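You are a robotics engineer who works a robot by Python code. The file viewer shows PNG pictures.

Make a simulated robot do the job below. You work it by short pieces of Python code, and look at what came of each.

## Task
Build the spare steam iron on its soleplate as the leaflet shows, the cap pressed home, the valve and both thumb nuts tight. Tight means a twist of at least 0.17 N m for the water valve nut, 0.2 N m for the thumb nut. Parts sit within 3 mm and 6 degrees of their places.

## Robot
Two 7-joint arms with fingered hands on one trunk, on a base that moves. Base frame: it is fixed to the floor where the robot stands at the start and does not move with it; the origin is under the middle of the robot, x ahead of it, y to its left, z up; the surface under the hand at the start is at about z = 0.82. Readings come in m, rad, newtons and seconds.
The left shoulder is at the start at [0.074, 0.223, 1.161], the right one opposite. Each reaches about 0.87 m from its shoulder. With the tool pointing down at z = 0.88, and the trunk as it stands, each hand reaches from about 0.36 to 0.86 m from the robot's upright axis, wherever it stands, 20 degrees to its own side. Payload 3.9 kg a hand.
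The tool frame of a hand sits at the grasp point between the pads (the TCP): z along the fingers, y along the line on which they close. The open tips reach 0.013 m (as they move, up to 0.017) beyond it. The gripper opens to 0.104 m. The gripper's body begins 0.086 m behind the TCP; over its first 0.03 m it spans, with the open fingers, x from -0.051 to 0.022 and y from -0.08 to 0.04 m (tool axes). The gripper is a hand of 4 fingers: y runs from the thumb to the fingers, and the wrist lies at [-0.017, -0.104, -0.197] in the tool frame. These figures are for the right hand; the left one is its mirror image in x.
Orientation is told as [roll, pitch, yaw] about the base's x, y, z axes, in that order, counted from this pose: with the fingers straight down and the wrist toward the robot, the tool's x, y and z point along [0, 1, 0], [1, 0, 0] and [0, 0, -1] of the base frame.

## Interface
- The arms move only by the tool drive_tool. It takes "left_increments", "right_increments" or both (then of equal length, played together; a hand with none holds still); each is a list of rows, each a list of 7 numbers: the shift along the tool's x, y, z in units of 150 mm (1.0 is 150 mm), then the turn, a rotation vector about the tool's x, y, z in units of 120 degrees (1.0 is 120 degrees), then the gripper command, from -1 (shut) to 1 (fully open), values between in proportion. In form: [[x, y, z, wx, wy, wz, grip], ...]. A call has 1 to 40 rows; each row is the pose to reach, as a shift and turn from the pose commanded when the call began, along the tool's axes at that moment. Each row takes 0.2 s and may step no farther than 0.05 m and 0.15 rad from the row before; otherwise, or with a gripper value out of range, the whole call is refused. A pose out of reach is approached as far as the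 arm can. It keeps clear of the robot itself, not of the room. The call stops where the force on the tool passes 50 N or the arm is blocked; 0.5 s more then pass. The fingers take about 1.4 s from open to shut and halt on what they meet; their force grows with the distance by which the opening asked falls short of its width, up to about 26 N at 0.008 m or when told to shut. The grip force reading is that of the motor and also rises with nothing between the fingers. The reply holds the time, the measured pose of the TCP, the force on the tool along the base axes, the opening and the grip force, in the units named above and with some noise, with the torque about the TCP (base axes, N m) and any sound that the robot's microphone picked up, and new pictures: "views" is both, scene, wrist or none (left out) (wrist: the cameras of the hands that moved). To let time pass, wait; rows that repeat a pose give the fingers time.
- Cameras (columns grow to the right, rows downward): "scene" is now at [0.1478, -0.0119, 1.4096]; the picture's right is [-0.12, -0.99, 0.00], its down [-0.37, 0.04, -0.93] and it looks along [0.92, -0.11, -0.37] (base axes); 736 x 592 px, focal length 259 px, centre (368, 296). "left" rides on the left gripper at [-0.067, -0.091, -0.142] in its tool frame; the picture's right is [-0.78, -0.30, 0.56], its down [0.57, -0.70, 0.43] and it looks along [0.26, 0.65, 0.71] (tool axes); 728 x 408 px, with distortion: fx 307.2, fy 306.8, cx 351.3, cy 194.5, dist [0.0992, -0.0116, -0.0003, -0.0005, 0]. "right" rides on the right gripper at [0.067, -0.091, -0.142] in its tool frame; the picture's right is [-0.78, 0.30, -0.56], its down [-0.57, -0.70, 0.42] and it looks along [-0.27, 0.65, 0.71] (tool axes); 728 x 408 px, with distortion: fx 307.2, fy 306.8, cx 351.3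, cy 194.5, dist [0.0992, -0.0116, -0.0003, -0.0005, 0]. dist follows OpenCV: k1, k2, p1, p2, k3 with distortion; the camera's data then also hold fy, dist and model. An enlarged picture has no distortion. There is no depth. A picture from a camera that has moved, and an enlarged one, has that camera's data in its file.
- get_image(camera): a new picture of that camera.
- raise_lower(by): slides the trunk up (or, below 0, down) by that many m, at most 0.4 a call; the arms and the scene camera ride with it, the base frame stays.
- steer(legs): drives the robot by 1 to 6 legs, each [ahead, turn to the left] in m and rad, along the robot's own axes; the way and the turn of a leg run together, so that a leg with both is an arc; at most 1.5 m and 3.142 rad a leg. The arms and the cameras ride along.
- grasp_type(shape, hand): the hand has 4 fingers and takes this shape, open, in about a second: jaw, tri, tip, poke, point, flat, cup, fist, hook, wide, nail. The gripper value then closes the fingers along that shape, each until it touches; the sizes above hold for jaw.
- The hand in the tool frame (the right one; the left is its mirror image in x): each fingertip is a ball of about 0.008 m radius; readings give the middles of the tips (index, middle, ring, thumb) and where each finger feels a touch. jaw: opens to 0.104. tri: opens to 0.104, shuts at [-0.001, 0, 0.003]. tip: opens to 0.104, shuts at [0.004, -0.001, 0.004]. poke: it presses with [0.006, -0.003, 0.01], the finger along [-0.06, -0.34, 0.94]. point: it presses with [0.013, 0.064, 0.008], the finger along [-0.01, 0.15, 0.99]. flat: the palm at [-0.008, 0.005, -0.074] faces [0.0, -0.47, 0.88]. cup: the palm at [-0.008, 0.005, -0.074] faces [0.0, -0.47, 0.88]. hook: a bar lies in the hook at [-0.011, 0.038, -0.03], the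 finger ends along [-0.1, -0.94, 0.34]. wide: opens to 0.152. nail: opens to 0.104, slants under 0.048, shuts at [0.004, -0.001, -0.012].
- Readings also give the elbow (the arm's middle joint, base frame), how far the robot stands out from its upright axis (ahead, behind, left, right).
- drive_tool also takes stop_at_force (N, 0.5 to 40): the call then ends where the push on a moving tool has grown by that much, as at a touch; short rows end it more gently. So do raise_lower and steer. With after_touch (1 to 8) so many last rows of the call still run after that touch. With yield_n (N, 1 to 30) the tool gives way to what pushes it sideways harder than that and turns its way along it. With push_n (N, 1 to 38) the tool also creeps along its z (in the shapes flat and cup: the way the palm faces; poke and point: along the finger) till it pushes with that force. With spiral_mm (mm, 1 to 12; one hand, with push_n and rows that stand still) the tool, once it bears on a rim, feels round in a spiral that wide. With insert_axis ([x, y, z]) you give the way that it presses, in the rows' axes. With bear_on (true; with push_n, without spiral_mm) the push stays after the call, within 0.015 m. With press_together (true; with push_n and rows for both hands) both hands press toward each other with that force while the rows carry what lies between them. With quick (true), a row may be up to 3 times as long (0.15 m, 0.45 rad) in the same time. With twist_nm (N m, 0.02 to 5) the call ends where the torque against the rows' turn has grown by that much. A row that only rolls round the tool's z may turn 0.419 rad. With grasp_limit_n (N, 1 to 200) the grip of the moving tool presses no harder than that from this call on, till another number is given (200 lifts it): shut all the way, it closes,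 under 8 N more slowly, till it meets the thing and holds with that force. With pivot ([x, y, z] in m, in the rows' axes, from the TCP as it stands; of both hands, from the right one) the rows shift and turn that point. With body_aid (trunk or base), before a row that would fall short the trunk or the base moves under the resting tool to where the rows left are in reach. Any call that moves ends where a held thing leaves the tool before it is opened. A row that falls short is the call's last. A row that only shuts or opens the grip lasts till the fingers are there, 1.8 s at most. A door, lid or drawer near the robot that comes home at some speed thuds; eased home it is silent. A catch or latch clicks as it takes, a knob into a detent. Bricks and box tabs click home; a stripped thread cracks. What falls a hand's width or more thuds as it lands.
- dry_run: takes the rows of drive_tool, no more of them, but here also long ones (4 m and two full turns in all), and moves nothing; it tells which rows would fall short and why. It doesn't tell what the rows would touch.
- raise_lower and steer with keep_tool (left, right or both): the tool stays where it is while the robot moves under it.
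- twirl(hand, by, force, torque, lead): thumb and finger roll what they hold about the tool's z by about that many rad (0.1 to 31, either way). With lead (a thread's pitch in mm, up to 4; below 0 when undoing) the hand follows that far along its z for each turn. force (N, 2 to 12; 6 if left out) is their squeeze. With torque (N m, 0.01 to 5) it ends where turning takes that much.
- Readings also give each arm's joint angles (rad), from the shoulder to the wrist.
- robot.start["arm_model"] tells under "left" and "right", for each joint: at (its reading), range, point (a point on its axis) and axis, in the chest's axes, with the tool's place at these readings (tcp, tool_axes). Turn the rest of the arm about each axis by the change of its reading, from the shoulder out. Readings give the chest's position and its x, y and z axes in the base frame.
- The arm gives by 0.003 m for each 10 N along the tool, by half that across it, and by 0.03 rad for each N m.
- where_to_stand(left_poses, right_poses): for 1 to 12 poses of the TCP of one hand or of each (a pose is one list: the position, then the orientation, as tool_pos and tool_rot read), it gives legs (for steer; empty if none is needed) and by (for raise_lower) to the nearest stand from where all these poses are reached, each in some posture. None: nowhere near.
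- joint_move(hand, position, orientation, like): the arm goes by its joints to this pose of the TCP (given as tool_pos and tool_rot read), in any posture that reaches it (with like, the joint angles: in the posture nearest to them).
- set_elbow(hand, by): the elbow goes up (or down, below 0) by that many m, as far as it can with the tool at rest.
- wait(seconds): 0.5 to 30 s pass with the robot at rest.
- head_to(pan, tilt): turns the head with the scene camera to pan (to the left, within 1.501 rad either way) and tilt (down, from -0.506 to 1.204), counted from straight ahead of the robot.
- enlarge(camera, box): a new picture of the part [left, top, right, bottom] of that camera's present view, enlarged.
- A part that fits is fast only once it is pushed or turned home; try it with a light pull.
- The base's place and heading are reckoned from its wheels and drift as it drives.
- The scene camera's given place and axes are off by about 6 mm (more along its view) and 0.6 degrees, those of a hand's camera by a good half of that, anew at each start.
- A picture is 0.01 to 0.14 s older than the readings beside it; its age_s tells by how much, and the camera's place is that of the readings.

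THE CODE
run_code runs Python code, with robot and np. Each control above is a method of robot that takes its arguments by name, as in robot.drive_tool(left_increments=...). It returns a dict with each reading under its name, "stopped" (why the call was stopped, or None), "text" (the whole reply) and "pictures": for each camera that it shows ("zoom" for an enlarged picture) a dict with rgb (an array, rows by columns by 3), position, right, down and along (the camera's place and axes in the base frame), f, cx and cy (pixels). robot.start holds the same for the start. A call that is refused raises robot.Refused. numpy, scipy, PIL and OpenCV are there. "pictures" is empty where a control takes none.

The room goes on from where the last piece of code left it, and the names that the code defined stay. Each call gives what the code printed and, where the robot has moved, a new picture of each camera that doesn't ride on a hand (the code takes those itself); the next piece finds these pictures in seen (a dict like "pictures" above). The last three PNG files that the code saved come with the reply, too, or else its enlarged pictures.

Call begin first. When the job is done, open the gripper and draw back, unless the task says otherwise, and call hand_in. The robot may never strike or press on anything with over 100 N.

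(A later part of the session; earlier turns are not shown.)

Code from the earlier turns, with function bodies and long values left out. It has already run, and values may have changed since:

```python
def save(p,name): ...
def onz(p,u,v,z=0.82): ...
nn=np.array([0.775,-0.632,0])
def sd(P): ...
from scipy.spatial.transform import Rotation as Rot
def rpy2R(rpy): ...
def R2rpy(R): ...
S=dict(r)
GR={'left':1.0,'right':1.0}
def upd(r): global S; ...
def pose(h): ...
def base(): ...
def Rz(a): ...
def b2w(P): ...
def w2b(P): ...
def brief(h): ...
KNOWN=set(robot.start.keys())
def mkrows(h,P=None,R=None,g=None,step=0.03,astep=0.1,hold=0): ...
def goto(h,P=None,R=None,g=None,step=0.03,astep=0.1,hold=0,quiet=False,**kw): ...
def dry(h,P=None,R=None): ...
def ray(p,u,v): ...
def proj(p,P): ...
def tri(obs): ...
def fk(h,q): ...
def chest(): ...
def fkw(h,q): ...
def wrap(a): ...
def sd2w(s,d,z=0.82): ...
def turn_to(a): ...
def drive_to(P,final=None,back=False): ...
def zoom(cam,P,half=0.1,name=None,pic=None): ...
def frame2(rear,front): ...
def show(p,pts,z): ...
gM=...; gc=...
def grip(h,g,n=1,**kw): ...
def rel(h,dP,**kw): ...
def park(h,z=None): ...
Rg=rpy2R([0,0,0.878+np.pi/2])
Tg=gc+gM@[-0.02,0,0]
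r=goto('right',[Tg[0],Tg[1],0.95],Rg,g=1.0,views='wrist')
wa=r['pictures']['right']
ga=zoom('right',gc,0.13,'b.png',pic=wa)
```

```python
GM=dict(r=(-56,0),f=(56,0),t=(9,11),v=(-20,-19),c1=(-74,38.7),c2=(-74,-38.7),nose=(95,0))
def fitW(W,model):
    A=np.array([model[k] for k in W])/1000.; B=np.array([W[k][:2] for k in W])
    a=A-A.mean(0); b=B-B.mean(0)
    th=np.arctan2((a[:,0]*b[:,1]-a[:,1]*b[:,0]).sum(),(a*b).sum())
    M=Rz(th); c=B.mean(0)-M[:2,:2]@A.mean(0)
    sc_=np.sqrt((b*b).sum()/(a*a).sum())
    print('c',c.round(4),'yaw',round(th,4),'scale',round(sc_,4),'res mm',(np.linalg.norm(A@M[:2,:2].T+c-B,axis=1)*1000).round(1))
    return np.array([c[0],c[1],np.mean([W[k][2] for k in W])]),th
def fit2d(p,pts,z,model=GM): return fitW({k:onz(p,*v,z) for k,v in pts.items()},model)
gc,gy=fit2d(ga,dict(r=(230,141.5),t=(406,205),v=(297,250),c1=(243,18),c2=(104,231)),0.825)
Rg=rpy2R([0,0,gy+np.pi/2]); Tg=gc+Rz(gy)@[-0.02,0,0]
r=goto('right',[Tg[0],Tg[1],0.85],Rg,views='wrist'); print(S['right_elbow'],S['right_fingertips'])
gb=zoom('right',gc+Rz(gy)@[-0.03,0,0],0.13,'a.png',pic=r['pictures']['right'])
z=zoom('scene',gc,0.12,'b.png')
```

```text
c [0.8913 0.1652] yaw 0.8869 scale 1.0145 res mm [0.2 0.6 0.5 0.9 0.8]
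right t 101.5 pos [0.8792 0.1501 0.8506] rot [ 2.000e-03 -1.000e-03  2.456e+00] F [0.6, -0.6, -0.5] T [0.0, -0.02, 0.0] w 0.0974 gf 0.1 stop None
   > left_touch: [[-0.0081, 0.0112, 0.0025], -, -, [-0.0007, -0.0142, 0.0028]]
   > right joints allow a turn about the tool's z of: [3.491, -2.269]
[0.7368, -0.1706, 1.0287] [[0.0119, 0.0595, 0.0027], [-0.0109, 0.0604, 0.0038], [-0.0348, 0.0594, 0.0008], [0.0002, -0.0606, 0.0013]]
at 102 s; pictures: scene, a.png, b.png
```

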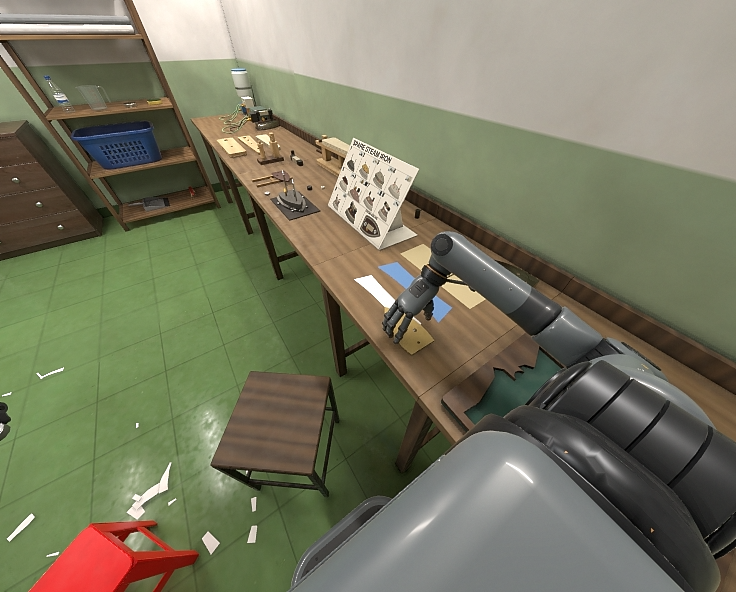

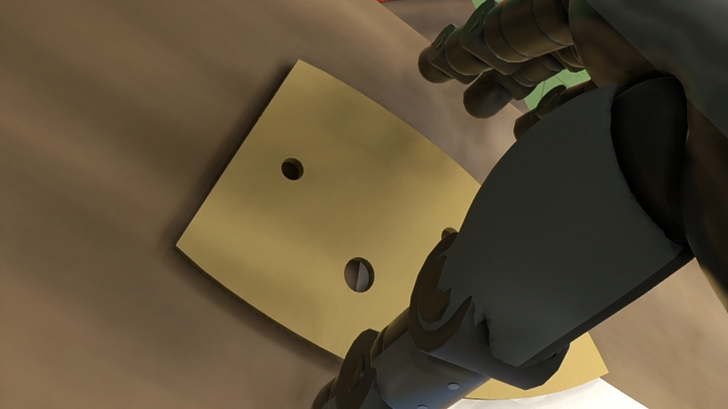

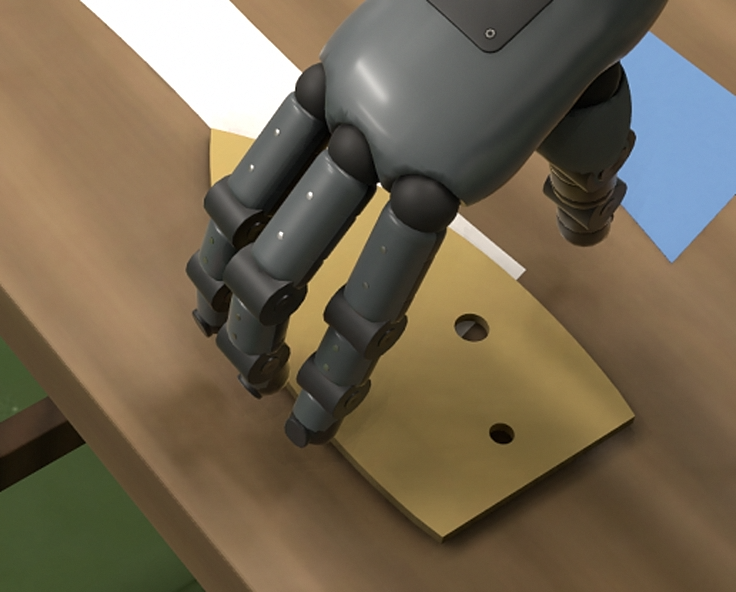

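```python
gc,gy=fit2d(gb,dict(r=(292,169),v=(359.5,274.5),c1=(299,59),c2=(176,245),nose=(608,374)),0.825)
Rg=rpy2R([0,0,gy+np.pi/2])@Rot.from_rotvec([-0.015,0,0]).as_matrix()
print('thumb z',(Rg@[0,-0.055,0.0013])[2],'index z',(Rg@[0,0.055,0.0033])[2])
Tg=gc+Rz(gy)@[-0.02,0,0]
goto('right',[Tg[0],Tg[1],0.842],Rg)
r=goto('right',[Tg[0],Tg[1],0.825],Rg,step=0.003,stop_at_force=3); print(S['right_fingertips'])
```

```text
c [0.892  0.1642] yaw 0.8804 scale 1.0163 res mm [0.7 0.2 1.3 0.9 1.9]
thumb z -0.0021248228155902123 index z -0.0024746596941128407
right t 104.3 pos [0.8799 0.1478 0.8414] rot [-0.004 -0.009  2.456] F [0.8, -0.3, -0.4] T [-0.01, 0.0, 0.04] w 0.0974 gf 0.0 stop None
   > left_touch: [[-0.008, 0.0115, 0.0043], -, -, [-0.0003, -0.013, 0.0026]]
   > right joints allow a turn about the tool's z of: [3.491, -2.269]
right t 106.0 pos [0.879  0.1499 0.8314] rot [ 2.000e-03 -1.300e-02  2.451e+00] F [0.2, 0.0, -0.1] T [0.03, 0.05, -0.03] w 0.0974 gf 0.0 stop stopped in row 6 (right hand): the force on the tool changed by as much as was asked; the commanded pose now lies on the row's line, as far along as the tool got
   > left_touch: [[-0.0082, 0.0105, 0.0036], -, -, [-0.0002, -0.0129, 0.0026]]
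   > right_touch: [-, [-0.0121, 0.0632, 0.0117], -, -]
   > right joints allow a turn about the tool's z of: [3.491, -2.269]
   > stopped in row 6 (right hand): the force on the tool changed by as much as was asked; the commanded pose now lies on the row's line, as far along as the tool got
[[0.0119, 0.0595, 0.0027], [-0.0109, 0.0604, 0.0038], [-0.0348, 0.0594, 0.0008], [0.0002, -0.0606, 0.0013]]
at 106 s; pictures: scene
```

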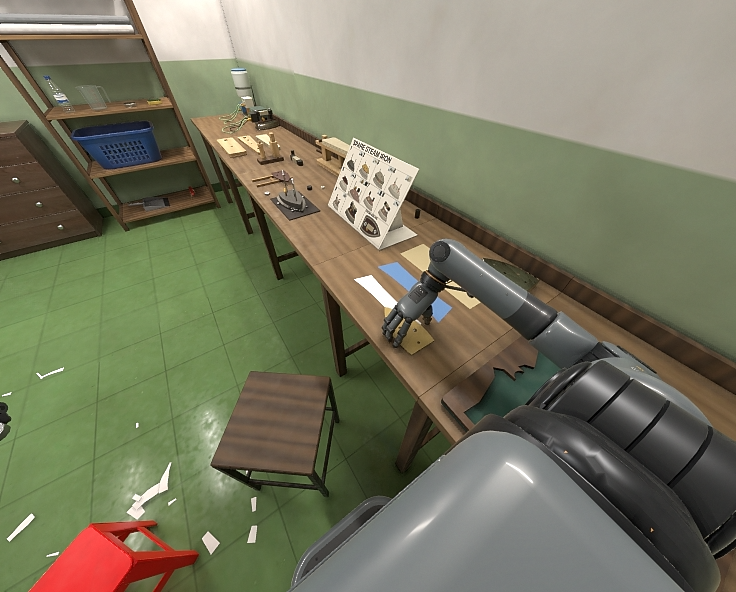

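```python
def brief(h):
    print(h,'t',S['time'],'pos',np.round(S[h+'_tool_pos'],4),'rot',np.round(S[h+'_tool_rot'],3),'F',S[h+'_ft_force'],'T',S[h+'_torque'],'w',S[h+'_grip_width'],'gf',S[h+'_finger_force'],'stop',(S.get('stopped') or '')[:90])
    o='left' if h=='right' else 'right'
    for l in S['text'].split('\n'):
        k=l.split(':')[0]
        if not (k in KNOWN or k.startswith(o+'_') or 'joints allow' in k or k.startswith('stopped in row')): print('   >',l)
grip('right',1,3,push_n=4)
grip('right',-1,2,push_n=4,grasp_limit_n=8); print(S['right_fingertips'])
z=zoom('scene',gc,0.09,'a.png')
r=rel('right',[0,0,0.012],step=0.004,hold=2); print(S['right_fingertips'])
z=zoom('scene',gc,0.12,'b.png')
z=zoom('right',gc+Rz(gy)@[-0.03,0,0],0.13,'c.png')
```

```text
right t 108.7 pos [0.8794 0.1498 0.8316] rot [ 2.00e-03 -1.70e-02  2.45e+00] F [0.6, 0.2, 3.6] T [0.12, 0.05, 0.02] w 0.0967 gf 0.0 stop 
   > right_mean force: [0.49, -0.56, 2.23]
   > right_touch: [-, [-0.0107, 0.0622, 0.0122], -, -]
right t 109.8 pos [0.879  0.1504 0.8324] rot [ 1.000e-03 -1.100e-02  2.454e+00] F [-0.5, 0.5, 4.3] T [-0.01, -0.01, -0.01] w 0.0803 gf 0.0 stop 
   > right_mean force: [-0.49, 0.55, 4.45]
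   > right_touch: [[0.0119, 0.0447, 0.0079], [-0.0106, 0.0513, 0.0121], -, [0.0015, -0.054, 0.009]]
[[0.0105, 0.0498, 0.0043], [-0.0098, 0.0498, 0.0028], [-0.0342, 0.0471, 0.001], [-0.001, -0.0497, 0.0024]]
right t 111.5 pos [0.8799 0.1488 0.8423] rot [ 0.003 -0.01   2.452] F [-1.2, -0.1, -0.3] T [0.03, -0.01, 0.02] w 0.051 gf 0.1 stop 
   > right_mean force: [-0.24, -0.15, 0.34]
[[0.0104, 0.0329, 0.0033], [-0.0106, 0.0344, 0.0041], [-0.0313, 0.0319, 0.0008], [0.0004, -0.032, 0.0027]]
at 112 s; pictures: scene, a.png, b.png, c.png
```

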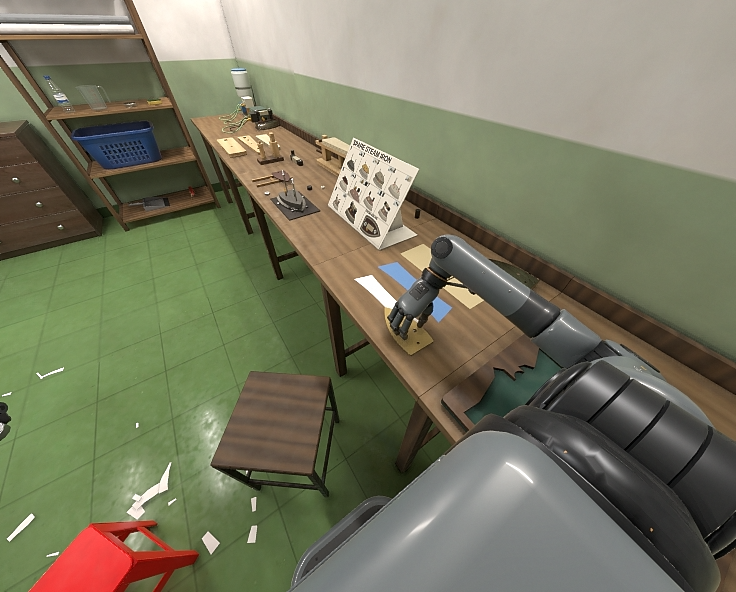

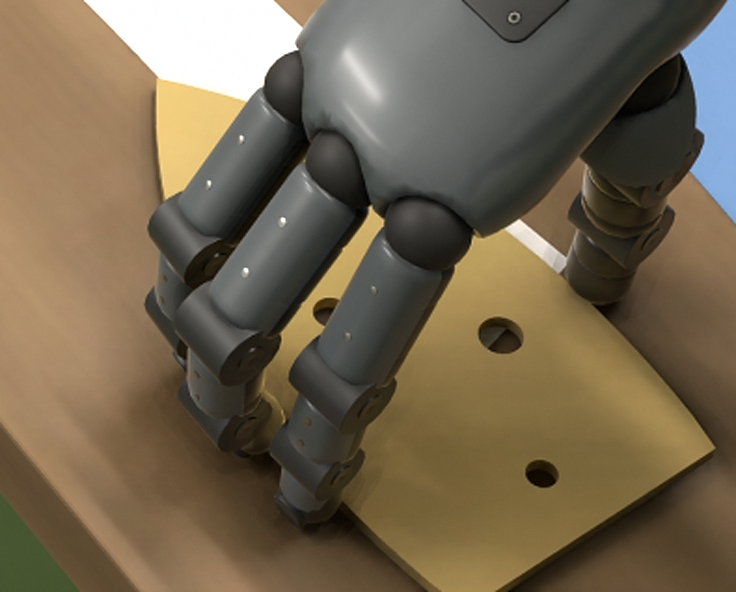

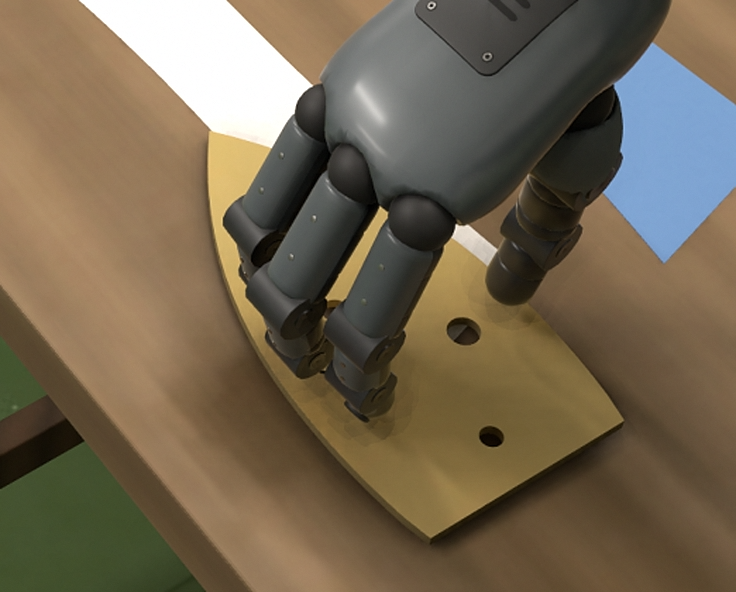

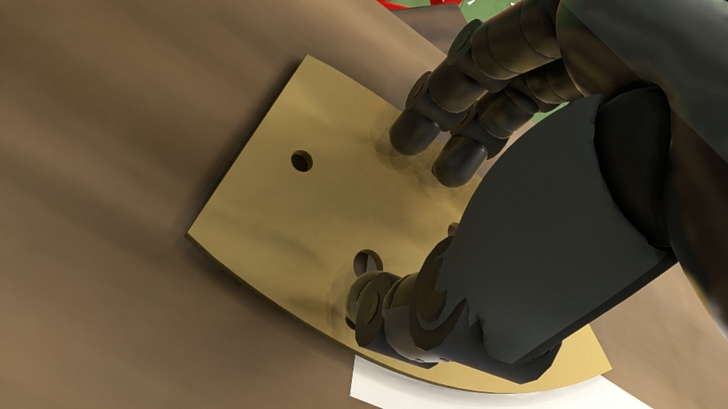

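```python
grip('right',0.9,2); print(S['right_fingertips'])
r=goto('right',[Tg[0],Tg[1],0.825],Rg,step=0.003,stop_at_force=3)
grip('right',0.9,4,push_n=5)
grip('right',-1,12,push_n=5,grasp_limit_n=8); print(S['right_fingertips'])
z=zoom('scene',gc,0.09,'a.png')
z=zoom('right',gc+Rz(gy)@[-0.03,0,0],0.1,'c.png')
```

```text
right t 115.0 pos [0.8799 0.1489 0.8423] rot [ 0.003 -0.01   2.452] F [-0.4, -0.2, -0.3] T [-0.01, 0.02, -0.02] w 0.0948 gf 0.1 stop 
   > right_mean force: [-0.08, -0.12, -0.07]
[[0.012, 0.0542, 0.0048], [-0.0107, 0.0576, 0.0043], [-0.0349, 0.0576, 0.0006], [-0.0001, -0.0575, 0.0022]]
right t 116.6 pos [0.8786 0.1492 0.8313] rot [-0.003 -0.019  2.45 ] F [-0.1, -0.1, 0.0] T [0.02, 0.05, -0.01] w 0.0948 gf 0.1 stop stopped in row 6 (right hand): the force on the tool changed by as much as was asked; the 
   > right_touch: [-, [-0.0091, 0.0596, 0.0131], -, -]
right t 117.9 pos [0.879  0.1487 0.8308] rot [-0.005 -0.021  2.45 ] F [-0.3, -0.6, 5.1] T [0.14, 0.11, 0.01] w 0.1 gf 0.1 stop 
   > right_mean force: [-0.19, -0.02, 3.51]
   > right_touch: [-, [-0.0095, 0.0597, 0.0128], -, [-0.0003, -0.0584, 0.0104]]
right t 120.5 pos [0.8782 0.1479 0.8329] rot [-0.004 -0.015  2.451] F [-0.4, -0.4, 5.5] T [-0.05, -0.07, 0.0] w 0.0837 gf 5.1 stop 
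   > right_mean force: [0.25, 0.14, 5.58]
   > right_touch: [[0.0112, 0.045, 0.0089], [-0.011, 0.0457, 0.009], -, [0.0023, -0.0468, 0.009]]
[[0.0112, 0.0517, 0.005], [-0.0113, 0.0495, 0.0042], [-0.0342, 0.0458, 0.0], [-0.0001, -0.0483, 0.0028]]
at 121 s; pictures: scene, a.png, c.png
```

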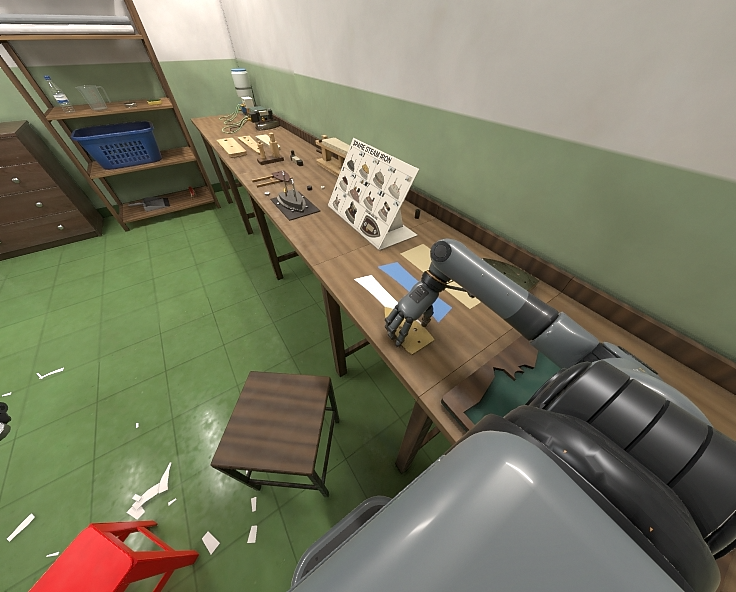

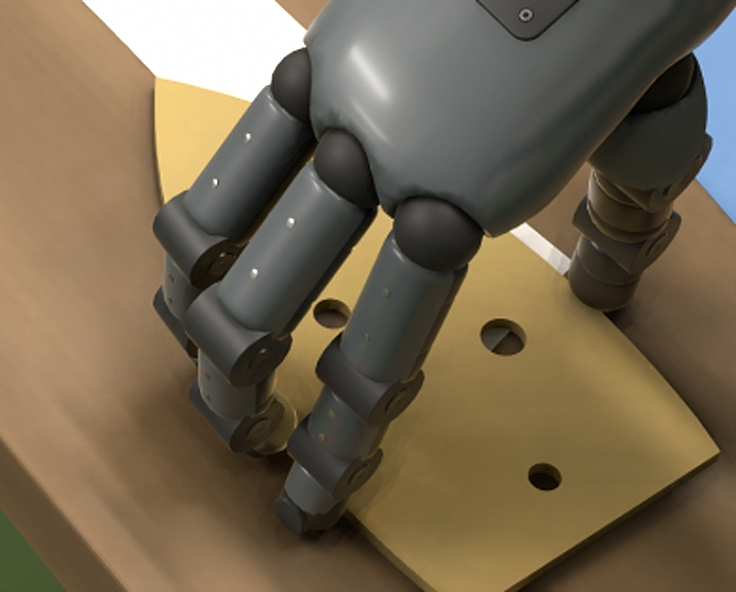

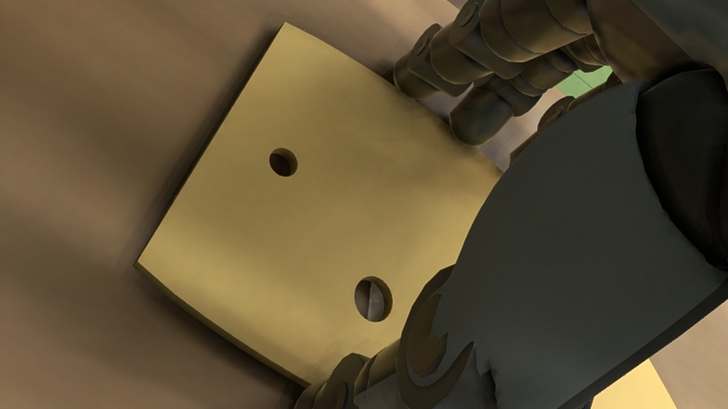

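```python
r=rel('right',[0,0,0.008],step=0.002,hold=2); print(S['right_fingertips'])
z=zoom('scene',gc,0.12,'b.png')
```

```text
right t 122.2 pos [0.8794 0.1487 0.838 ] rot [-0.003 -0.018  2.45 ] F [1.1, 0.4, 0.0] T [0.02, 0.01, -0.02] w 0.0584 gf 8.4 stop stopped in row 7 (right hand): the held thing left the tool; the commanded pose is now the
   > right_mean force: [-0.25, 0.17, 0.31]
[[0.0113, 0.0416, 0.0051], [-0.0114, 0.037, 0.005], [-0.0329, 0.0401, -0.0001], [-0.0007, -0.0291, 0.0035]]
at 122 s; pictures: scene, b.png
```

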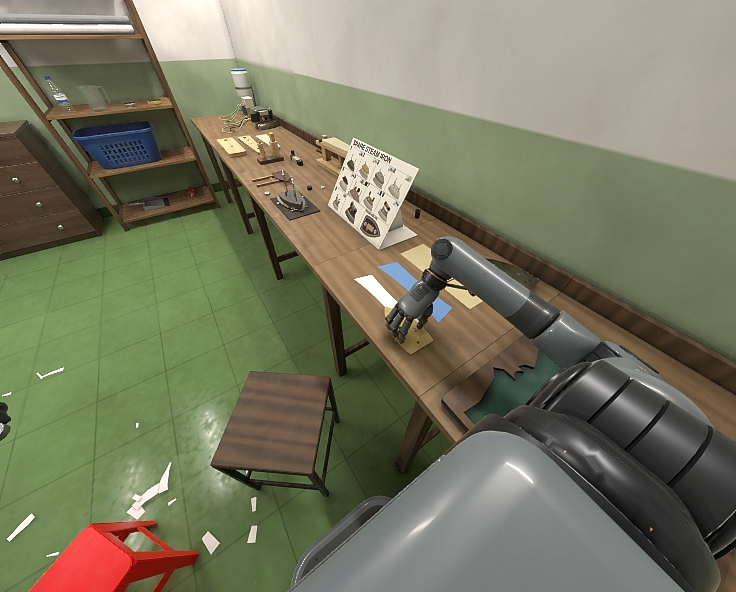

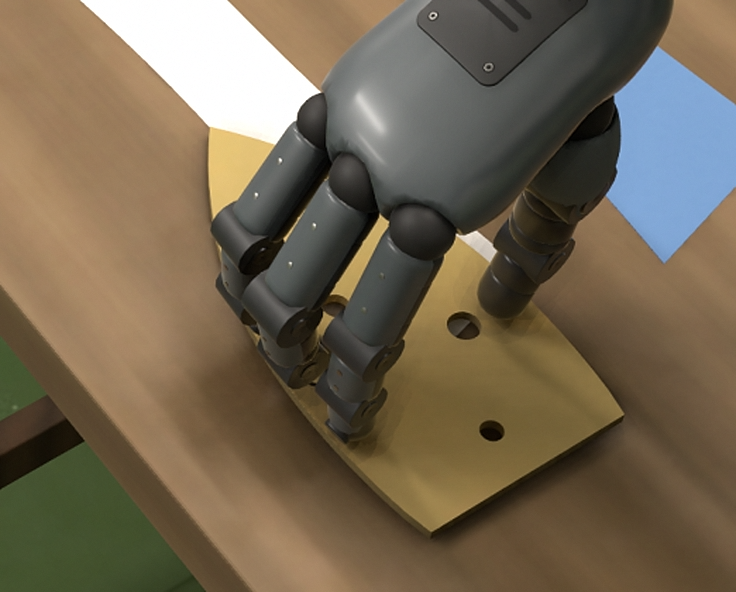

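```python
rel('right',[0,0,0.006],g=-0.3)
grip('right',0.85,2)
goto('right',[Tg[0],Tg[1],0.825],Rg,step=0.003,stop_at_force=3)
p,R=pose('right'); ZC=p[2]+0.0003
grip('right',0.62,3,grasp_limit_n=3); print(S['right_fingertips'])
zA=zoom('scene',gc+Rz(gy)@[0.08,0,0],0.22,'a.png')
p,R=pose('right')
T=p-nn*0.025; T[2]=ZC
goto('right',T,Rg,step=0.005,hold=1)
zB=zoom('scene',gc+Rz(gy)@[0.08,0,0],0.22,'b.png')
```

```text
right t 125.0 pos [0.8805 0.1486 0.8437] rot [-0.003 -0.018  2.45 ] F [-0.4, -0.6, 0.5] T [-0.01, -0.01, 0.04] w 0.0346 gf 0.0 stop 
right t 126.3 pos [0.8803 0.1487 0.8434] rot [-0.003 -0.018  2.45 ] F [0.1, 0.3, 0.1] T [-0.01, 0.01, 0.01] w 0.0968 gf 0.0 stop 
   > right_mean force: [0.03, 0.07, 0.23]
right t 128.2 pos [0.8792 0.1491 0.8315] rot [-0.004 -0.02   2.451] F [-0.8, 0.4, 0.0] T [0.03, 0.01, -0.01] w 0.0962 gf 0.1 stop stopped in row 7 (right hand): the force on the tool changed by as much as was asked; the 
   > right_touch: [-, [-0.0096, 0.0568, 0.0128], -, -]
right t 129.3 pos [0.8789 0.1477 0.832 ] rot [-0.003 -0.016  2.451] F [-0.8, 0.4, 1.9] T [-0.02, -0.03, -0.01] w 0.0867 gf 3.4 stop 
   > right_mean force: [0.01, 0.17, 1.22]
   > right_touch: [[0.0108, 0.0426, 0.0078], -, -, [-0.0002, -0.0508, 0.0107]]
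[[0.0108, 0.0482, 0.0041], [-0.0115, 0.0493, 0.0038], [-0.0339, 0.0492, 0.0], [0.0006, -0.0516, 0.0029]]
right t 130.9 pos [0.8598 0.1647 0.8325] rot [ 0.003 -0.01   2.449] F [0.3, -1.0, 2.2] T [0.09, 0.1, 0.04] w 0.0837 gf 0.2 stop 
   > right_touch: [[0.0111, 0.043, 0.0092], [-0.0121, 0.0461, 0.0115], -, [-0.0002, -0.0457, 0.0062]]
at 131 s; pictures: scene, a.png, b.png
```

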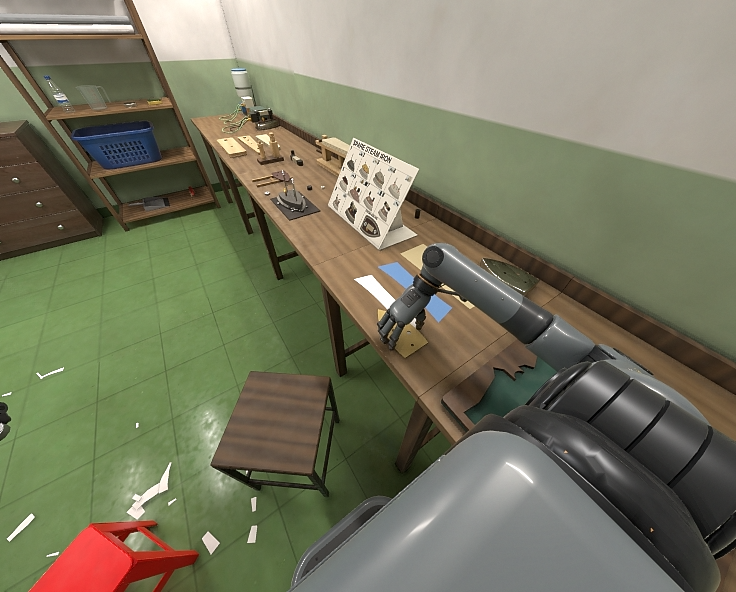

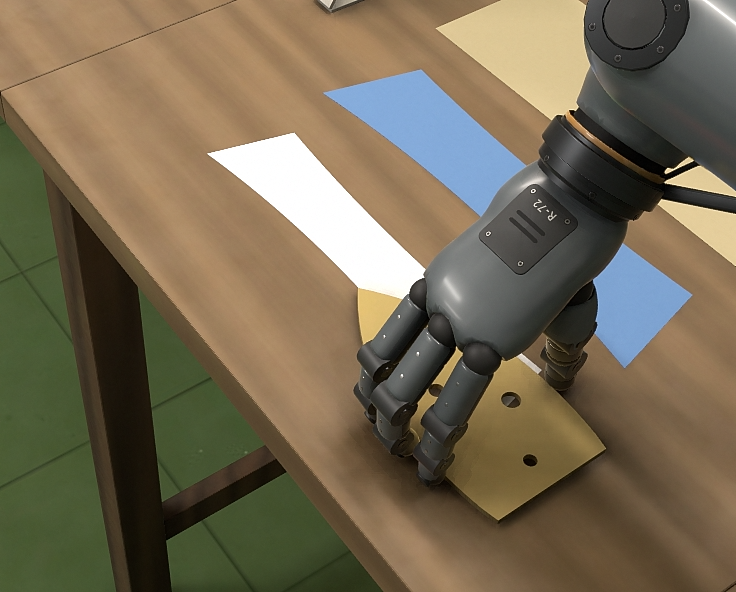

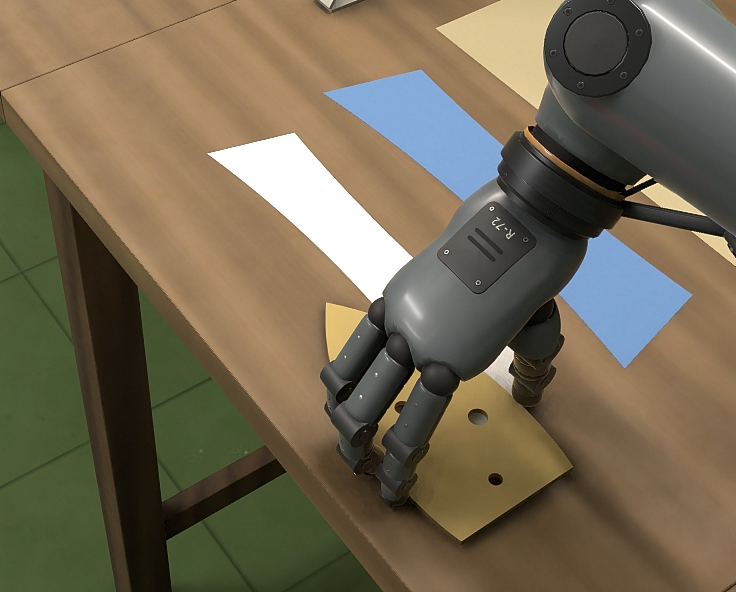

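```python
p,R=pose('right'); print(sd(p))
T=sd2w(0.70,0.085,p[2])
R1=Rz(-np.pi/2)@Rg
dry('right',T,R1)
goto('right',T,R1,step=0.005,astep=0.06,push_n=2)
print(S['right_elbow'],S['right_joint angles'])
z=zoom('scene',pose('right')[0],0.15,'a.png')
z=zoom('right',pose('right')[0],0.13,'b.png')
```

```text
[0.671 0.076 0.832]
every row is in reach
right fingertips at the last pose, as now bent (base frame): [[0.906, 0.225, 0.827], [0.923, 0.211, 0.829], [0.937, 0.193, 0.832], [0.851, 0.14, 0.827]]
right t 136.7 pos [0.8834 0.1824 0.8323] rot [ 0.007 -0.02   0.886] F [1.1, 0.2, 2.4] T [-0.01, 0.03, 0.03] w 0.0818 gf 0.3 stop 
   > right_touch: [-, [-0.0124, 0.0441, 0.0102], -, [0.0, -0.0493, 0.0077]]
[0.6121, -0.1759, 0.9507] [-0.377, 0.553, 0.059, 2.272, 0.442, -1.185, 0.229]
at 137 s; pictures: scene, a.png, b.png
```

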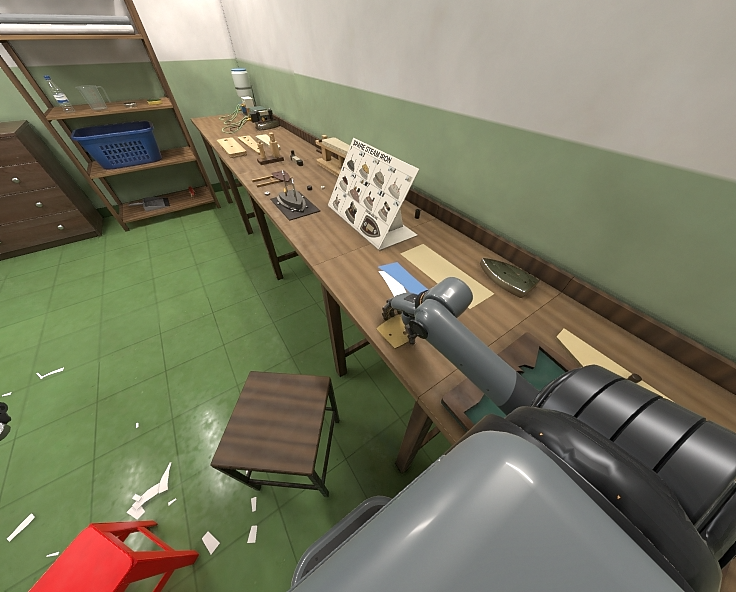

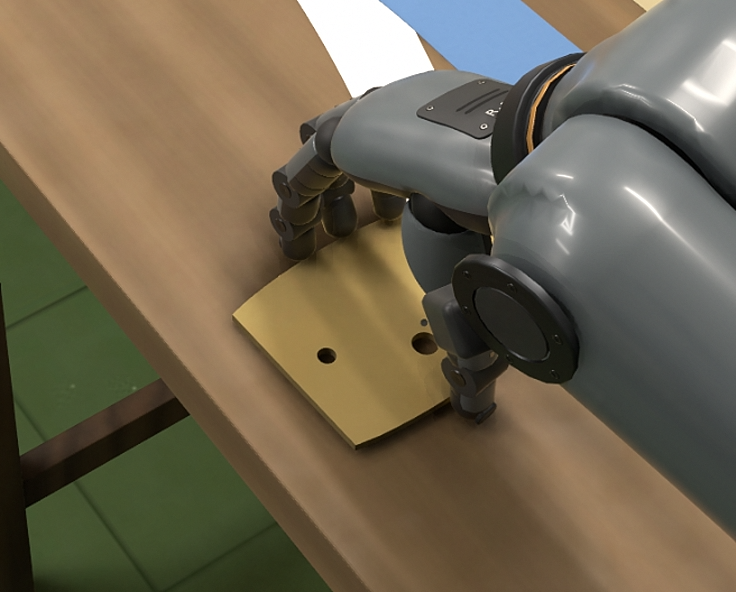

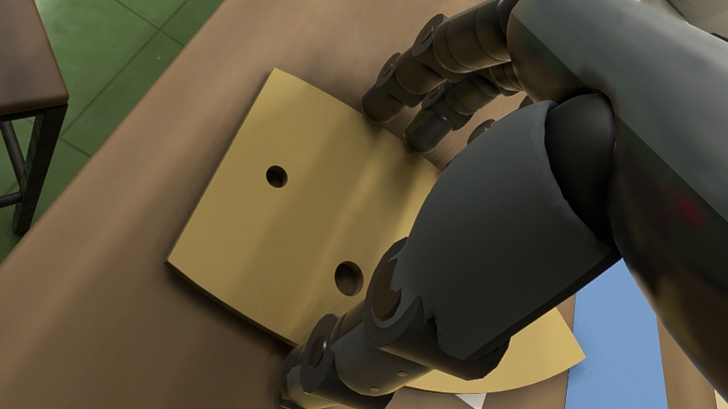

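```python
p,R=pose('right')
T=sd2w(0.86,0.075,p[2])
R2=Rz(-np.pi/2)@R1
dry('right',T,R2)
Rm=Rz(-np.pi/4)@R1
goto('right',sd2w(0.79,0.085,p[2]),Rm,step=0.005,astep=0.06,push_n=2)
print(S['right_elbow'],S['right_joint angles'])
if not S['stopped'] and S['right_elbow'][2]>0.93:
    goto('right',T,R2,step=0.005,astep=0.06,push_n=2)
    print(S['right_elbow'],S['right_joint angles'])
z=zoom('scene',pose('right')[0],0.15,'a.png')
z=zoom('right',pose('right')[0],0.13,'b.png')
```

```text
every row is in reach
right fingertips at the last pose, as now bent (base frame): [[1.023, 0.289, 0.827], [1.009, 0.272, 0.827], [0.991, 0.259, 0.831], [0.939, 0.344, 0.826]]
right t 141.0 pos [0.9428 0.2505 0.8316] rot [-0.001 -0.016  0.092] F [0.4, 0.6, 2.4] T [-0.03, -0.04, 0.04] w 0.0813 gf 0.3 stop 
   > right_touch: [-, [-0.0113, 0.0452, 0.0109], -, [-0.0007, -0.0493, 0.0082]]
[0.6337, -0.0343, 0.9134] [0.044, 0.297, -0.099, 1.904, -0.232, -1.515, 0.927]
at 141 s; pictures: scene, a.png, b.png
```

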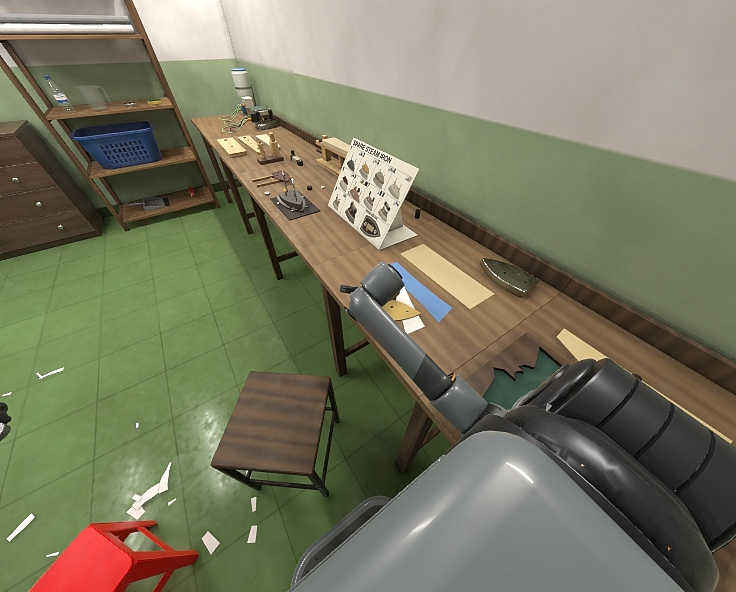

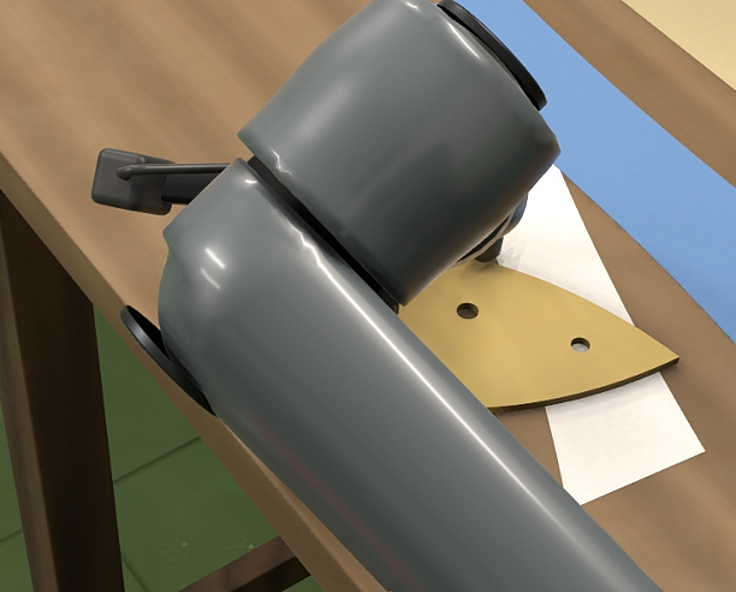

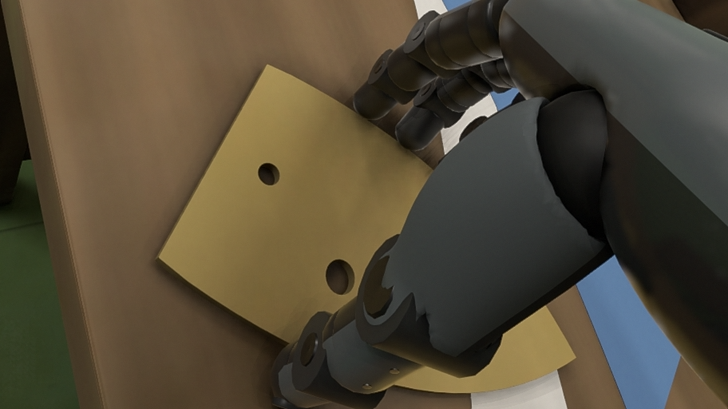

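```python
upd(robot.raise_lower(by=0.04,keep_tool='right')); brief('right'); print(S['right_elbow'])
goto('right',T,R2,step=0.005,astep=0.06,push_n=2)
print(S['right_elbow'],S['right_joint angles'])
z=zoom('scene',pose('right')[0],0.15,'a.png')
gb=zoom('right',pose('right')[0],0.16,'b.png')
```

```text
right t 142.3 pos [0.9431 0.2508 0.8316] rot [-0.001 -0.017  0.094] F [-0.6, -1.2, 1.6] T [-0.03, 0.0, 0.01] w 0.0816 gf 0.3 stop 
   > right_touch: [[0.0119, 0.0412, 0.0082], [-0.01, 0.0452, 0.0108], -, [0.0002, -0.0492, 0.0091]]
[0.628, -0.0403, 0.9477]
right t 145.7 pos [0.9782 0.3111 0.8317] rot [-0.007 -0.021 -0.69 ] F [0.3, -0.5, 4.2] T [-0.03, -0.02, -0.02] w 0.0818 gf 0.8 stop 
   > right_touch: [[0.0097, 0.0415, 0.0079], [-0.009, 0.0474, 0.0122], -, [-0.0014, -0.0504, 0.0086]]
[0.663, 0.1072, 0.9863] [0.492, 0.108, -0.038, 1.192, -0.518, -1.738, 1.628]
at 146 s; pictures: scene, a.png, b.png
```

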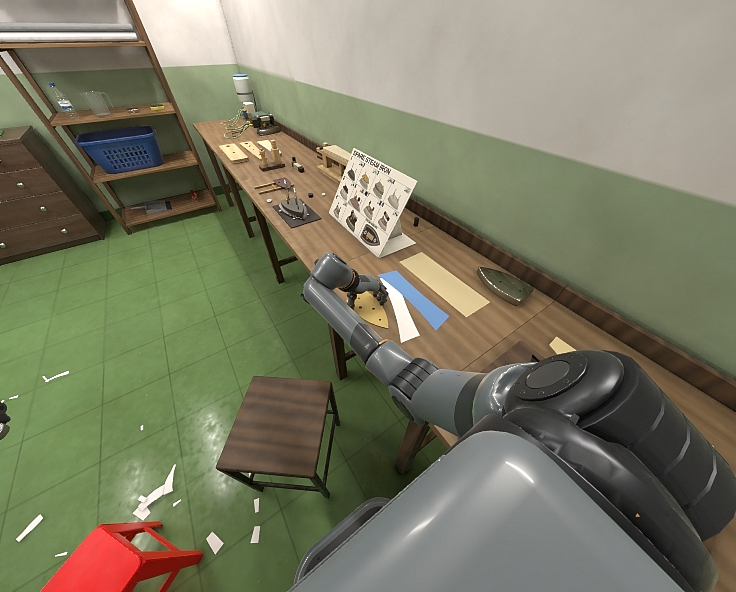

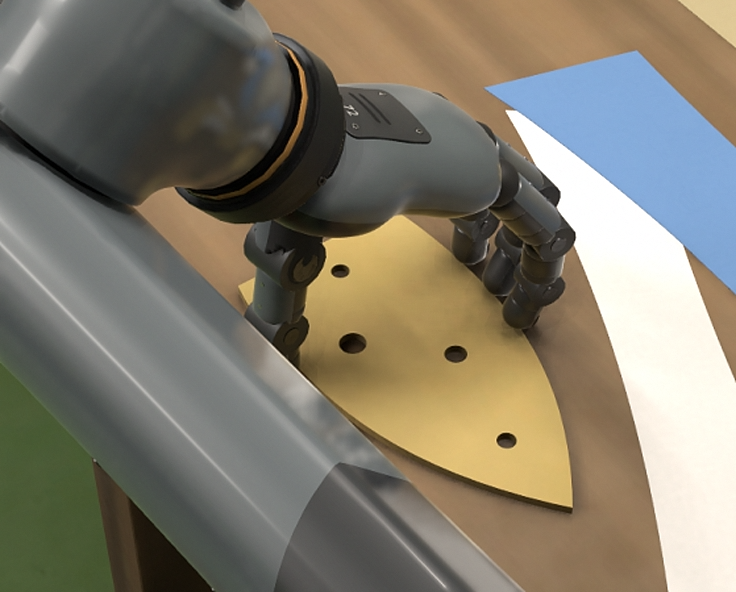

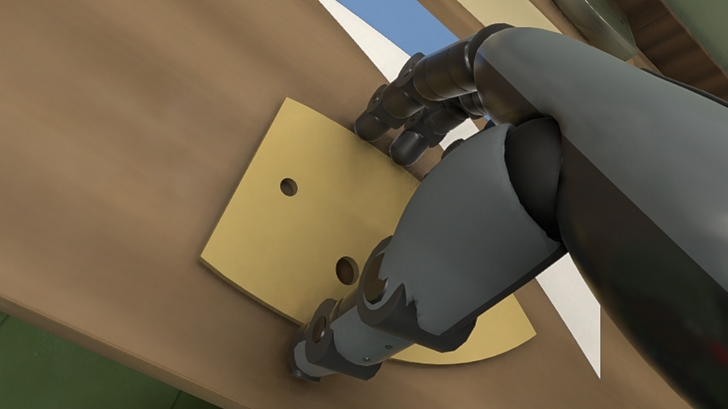

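```python
gc,gy=fit2d(gb,dict(r=(289,186.5),v=(347,270.5),c1=(287,96),c2=(200,257),nose=(536,333)),0.824)
print(sd(gc), gy+np.pi)
wa=robot.get_image(camera='right')['pictures']['right']; save(wa,'a.png')
for uv in [(0,297),(100,343),(220,396),(0,311),(222,408)]: print(uv,sd(onz(gb,*uv,0.82)))
ze=zoom('right',sd2w(0.95,0.0),0.05,'b.png',pic=wa)
```

```text
c [0.9616 0.2935] yaw -2.2099 scale 1.0246 res mm [0.7 0.6 2.  1.8 2.7]
[0.835 0.074 0.824] 0.9317202481164837
(0, 297) [ 0.947 -0.002  0.82 ]
(100, 343) [ 0.919 -0.002  0.82 ]
(220, 396) [ 0.88  -0.002  0.82 ]
(0, 311) [ 0.945 -0.005  0.82 ]
(222, 408) [ 0.878 -0.004  0.82 ]
at 146 s; pictures: a.png, b.png
```

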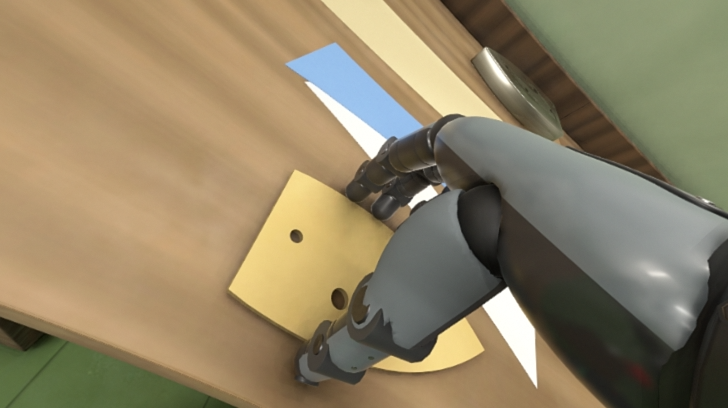

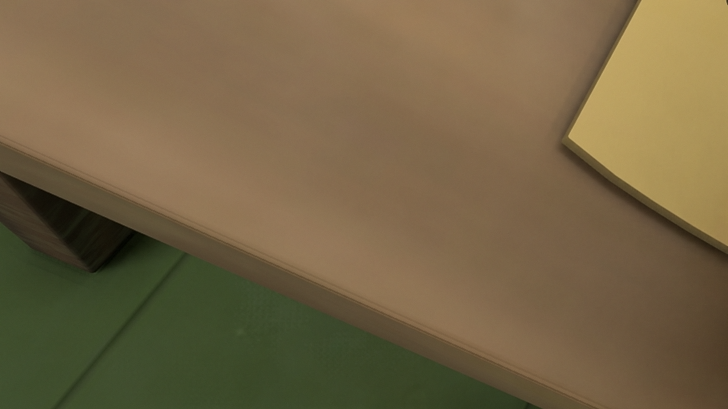

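```python
p,R=pose('right')
T=p-nn*0.058; T[2]=0.8322
R3=Rz(-0.02)@R2
goto('right',T,R3,g=0.66,step=0.004,hold=1)
gb=zoom('right',pose('right')[0],0.16,'b.png')
grip('right',1.0,2)
rel('right',[0,0,0.1])
z=zoom('scene',sd2w(0.84,0.02),0.15,'a.png')
gb=zoom('right',sd2w(0.86,0.02),0.16,'c.png')
```

```text
right t 149.1 pos [0.9336 0.3487 0.8325] rot [ 0.001 -0.009 -0.714] F [-0.2, -0.2, 0.1] T [-0.01, -0.02, 0.01] w 0.084 gf 0.1 stop 
right t 154.5 pos [0.9339 0.3487 0.8322] rot [ 0.001 -0.009 -0.714] F [0.2, 0.2, -0.2] T [-0.01, 0.02, 0.02] w 0.0964 gf 0.0 stop 
   > right_mean force: [-0.09, -0.07, 0.03]
right t 155.8 pos [0.933  0.3495 0.9312] rot [ 0.002 -0.009 -0.714] F [0.6, 0.0, -0.6] T [-0.01, -0.01, 0.01] w 0.0964 gf 0.0 stop
at 156 s; pictures: scene, b.png, a.png, c.png
```

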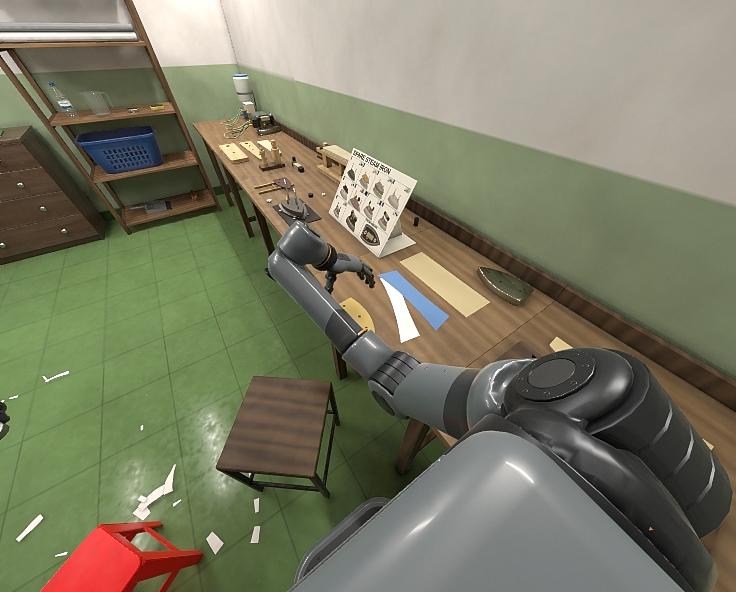

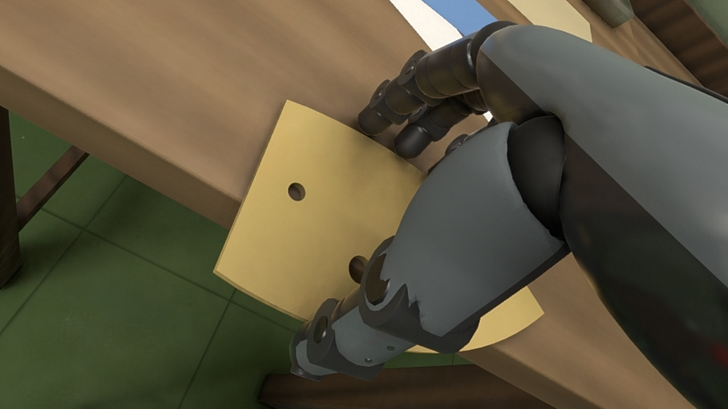

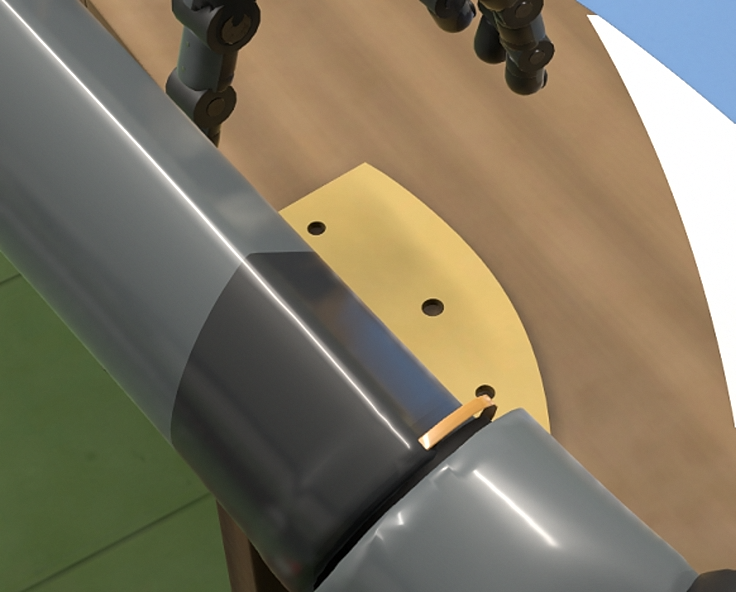

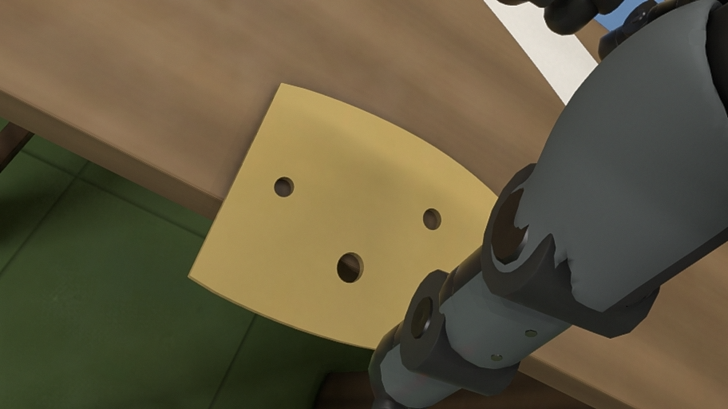

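```python
gc,gy=fit2d(gb,dict(r=(284,186.5),v=(350,267.5),t=(431.5,219),c1=(281,83),c2=(189,275)),0.824); print(sd(gc),gy+np.pi)
upd(robot.grasp_type(shape='wide',hand='right')); GR['right']=1.0; print(S['right_fingertips'])
Rs=rpy2R([0,0,0.948-np.pi/2])
Ts=np.array([1.1857+0.004,-0.1214+0.004,0.96])
dry('right',Ts,Rs); dry('right',Ts-[0,0,0.12],Rs)
rel('right',[0,0,0.04])
r=goto('right',Ts,Rs,g=0.6,views='wrist'); print(S['right_elbow'],S['right_joint angles'],S['right_fingertips'])
sa=zoom('right',[Ts[0],Ts[1],0.845],0.14,'a.png',pic=r['pictures']['right'])
```

```text
c [0.9192 0.3273] yaw -2.1544 scale 1.0196 res mm [0.3 0.6 0.8 1.1 1.2]
[0.835 0.02  0.824] 0.9872126256424365
[[0.0143, 0.0801, -0.012], [-0.011, 0.082, -0.0121], [-0.0375, 0.0795, -0.0137], [-0.0002, -0.0836, -0.0137]]
every row is in reach
right fingertips at the last pose, as now bent (base frame): [[1.265, -0.153, 0.974], [1.251, -0.175, 0.974], [1.235, -0.195, 0.975], [1.123, -0.07, 0.975]]
every row is in reach
right fingertips at the last pose, as now bent (base frame): [[1.265, -0.153, 0.854], [1.252, -0.175, 0.854], [1.235, -0.195, 0.855], [1.123, -0.07, 0.855]]
right t 160.5 pos [0.9342 0.3475 0.9716] rot [ 0.001 -0.009 -0.714] F [0.3, 0.0, -0.3] T [0.0, -0.04, -0.01] w 0.1518 gf 0.0 stop 
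right t 165.4 pos [ 1.1896 -0.1154  0.9604] rot [ 0.001 -0.003 -0.62 ] F [-0.5, -0.9, 0.2] T [0.02, 0.0, 0.01] w 0.1212 gf 0.1 stop 
[0.7665, -0.0514, 1.0426] [0.34, 0.688, 0.738, 1.206, -0.171, -1.433, 0.703] [[0.013, 0.0688, -0.002], [-0.0117, 0.0691, -0.001], [-0.0368, 0.0679, -0.0056], [0.0006, -0.0679, -0.0039]]
at 165 s; pictures: scene, a.png
```

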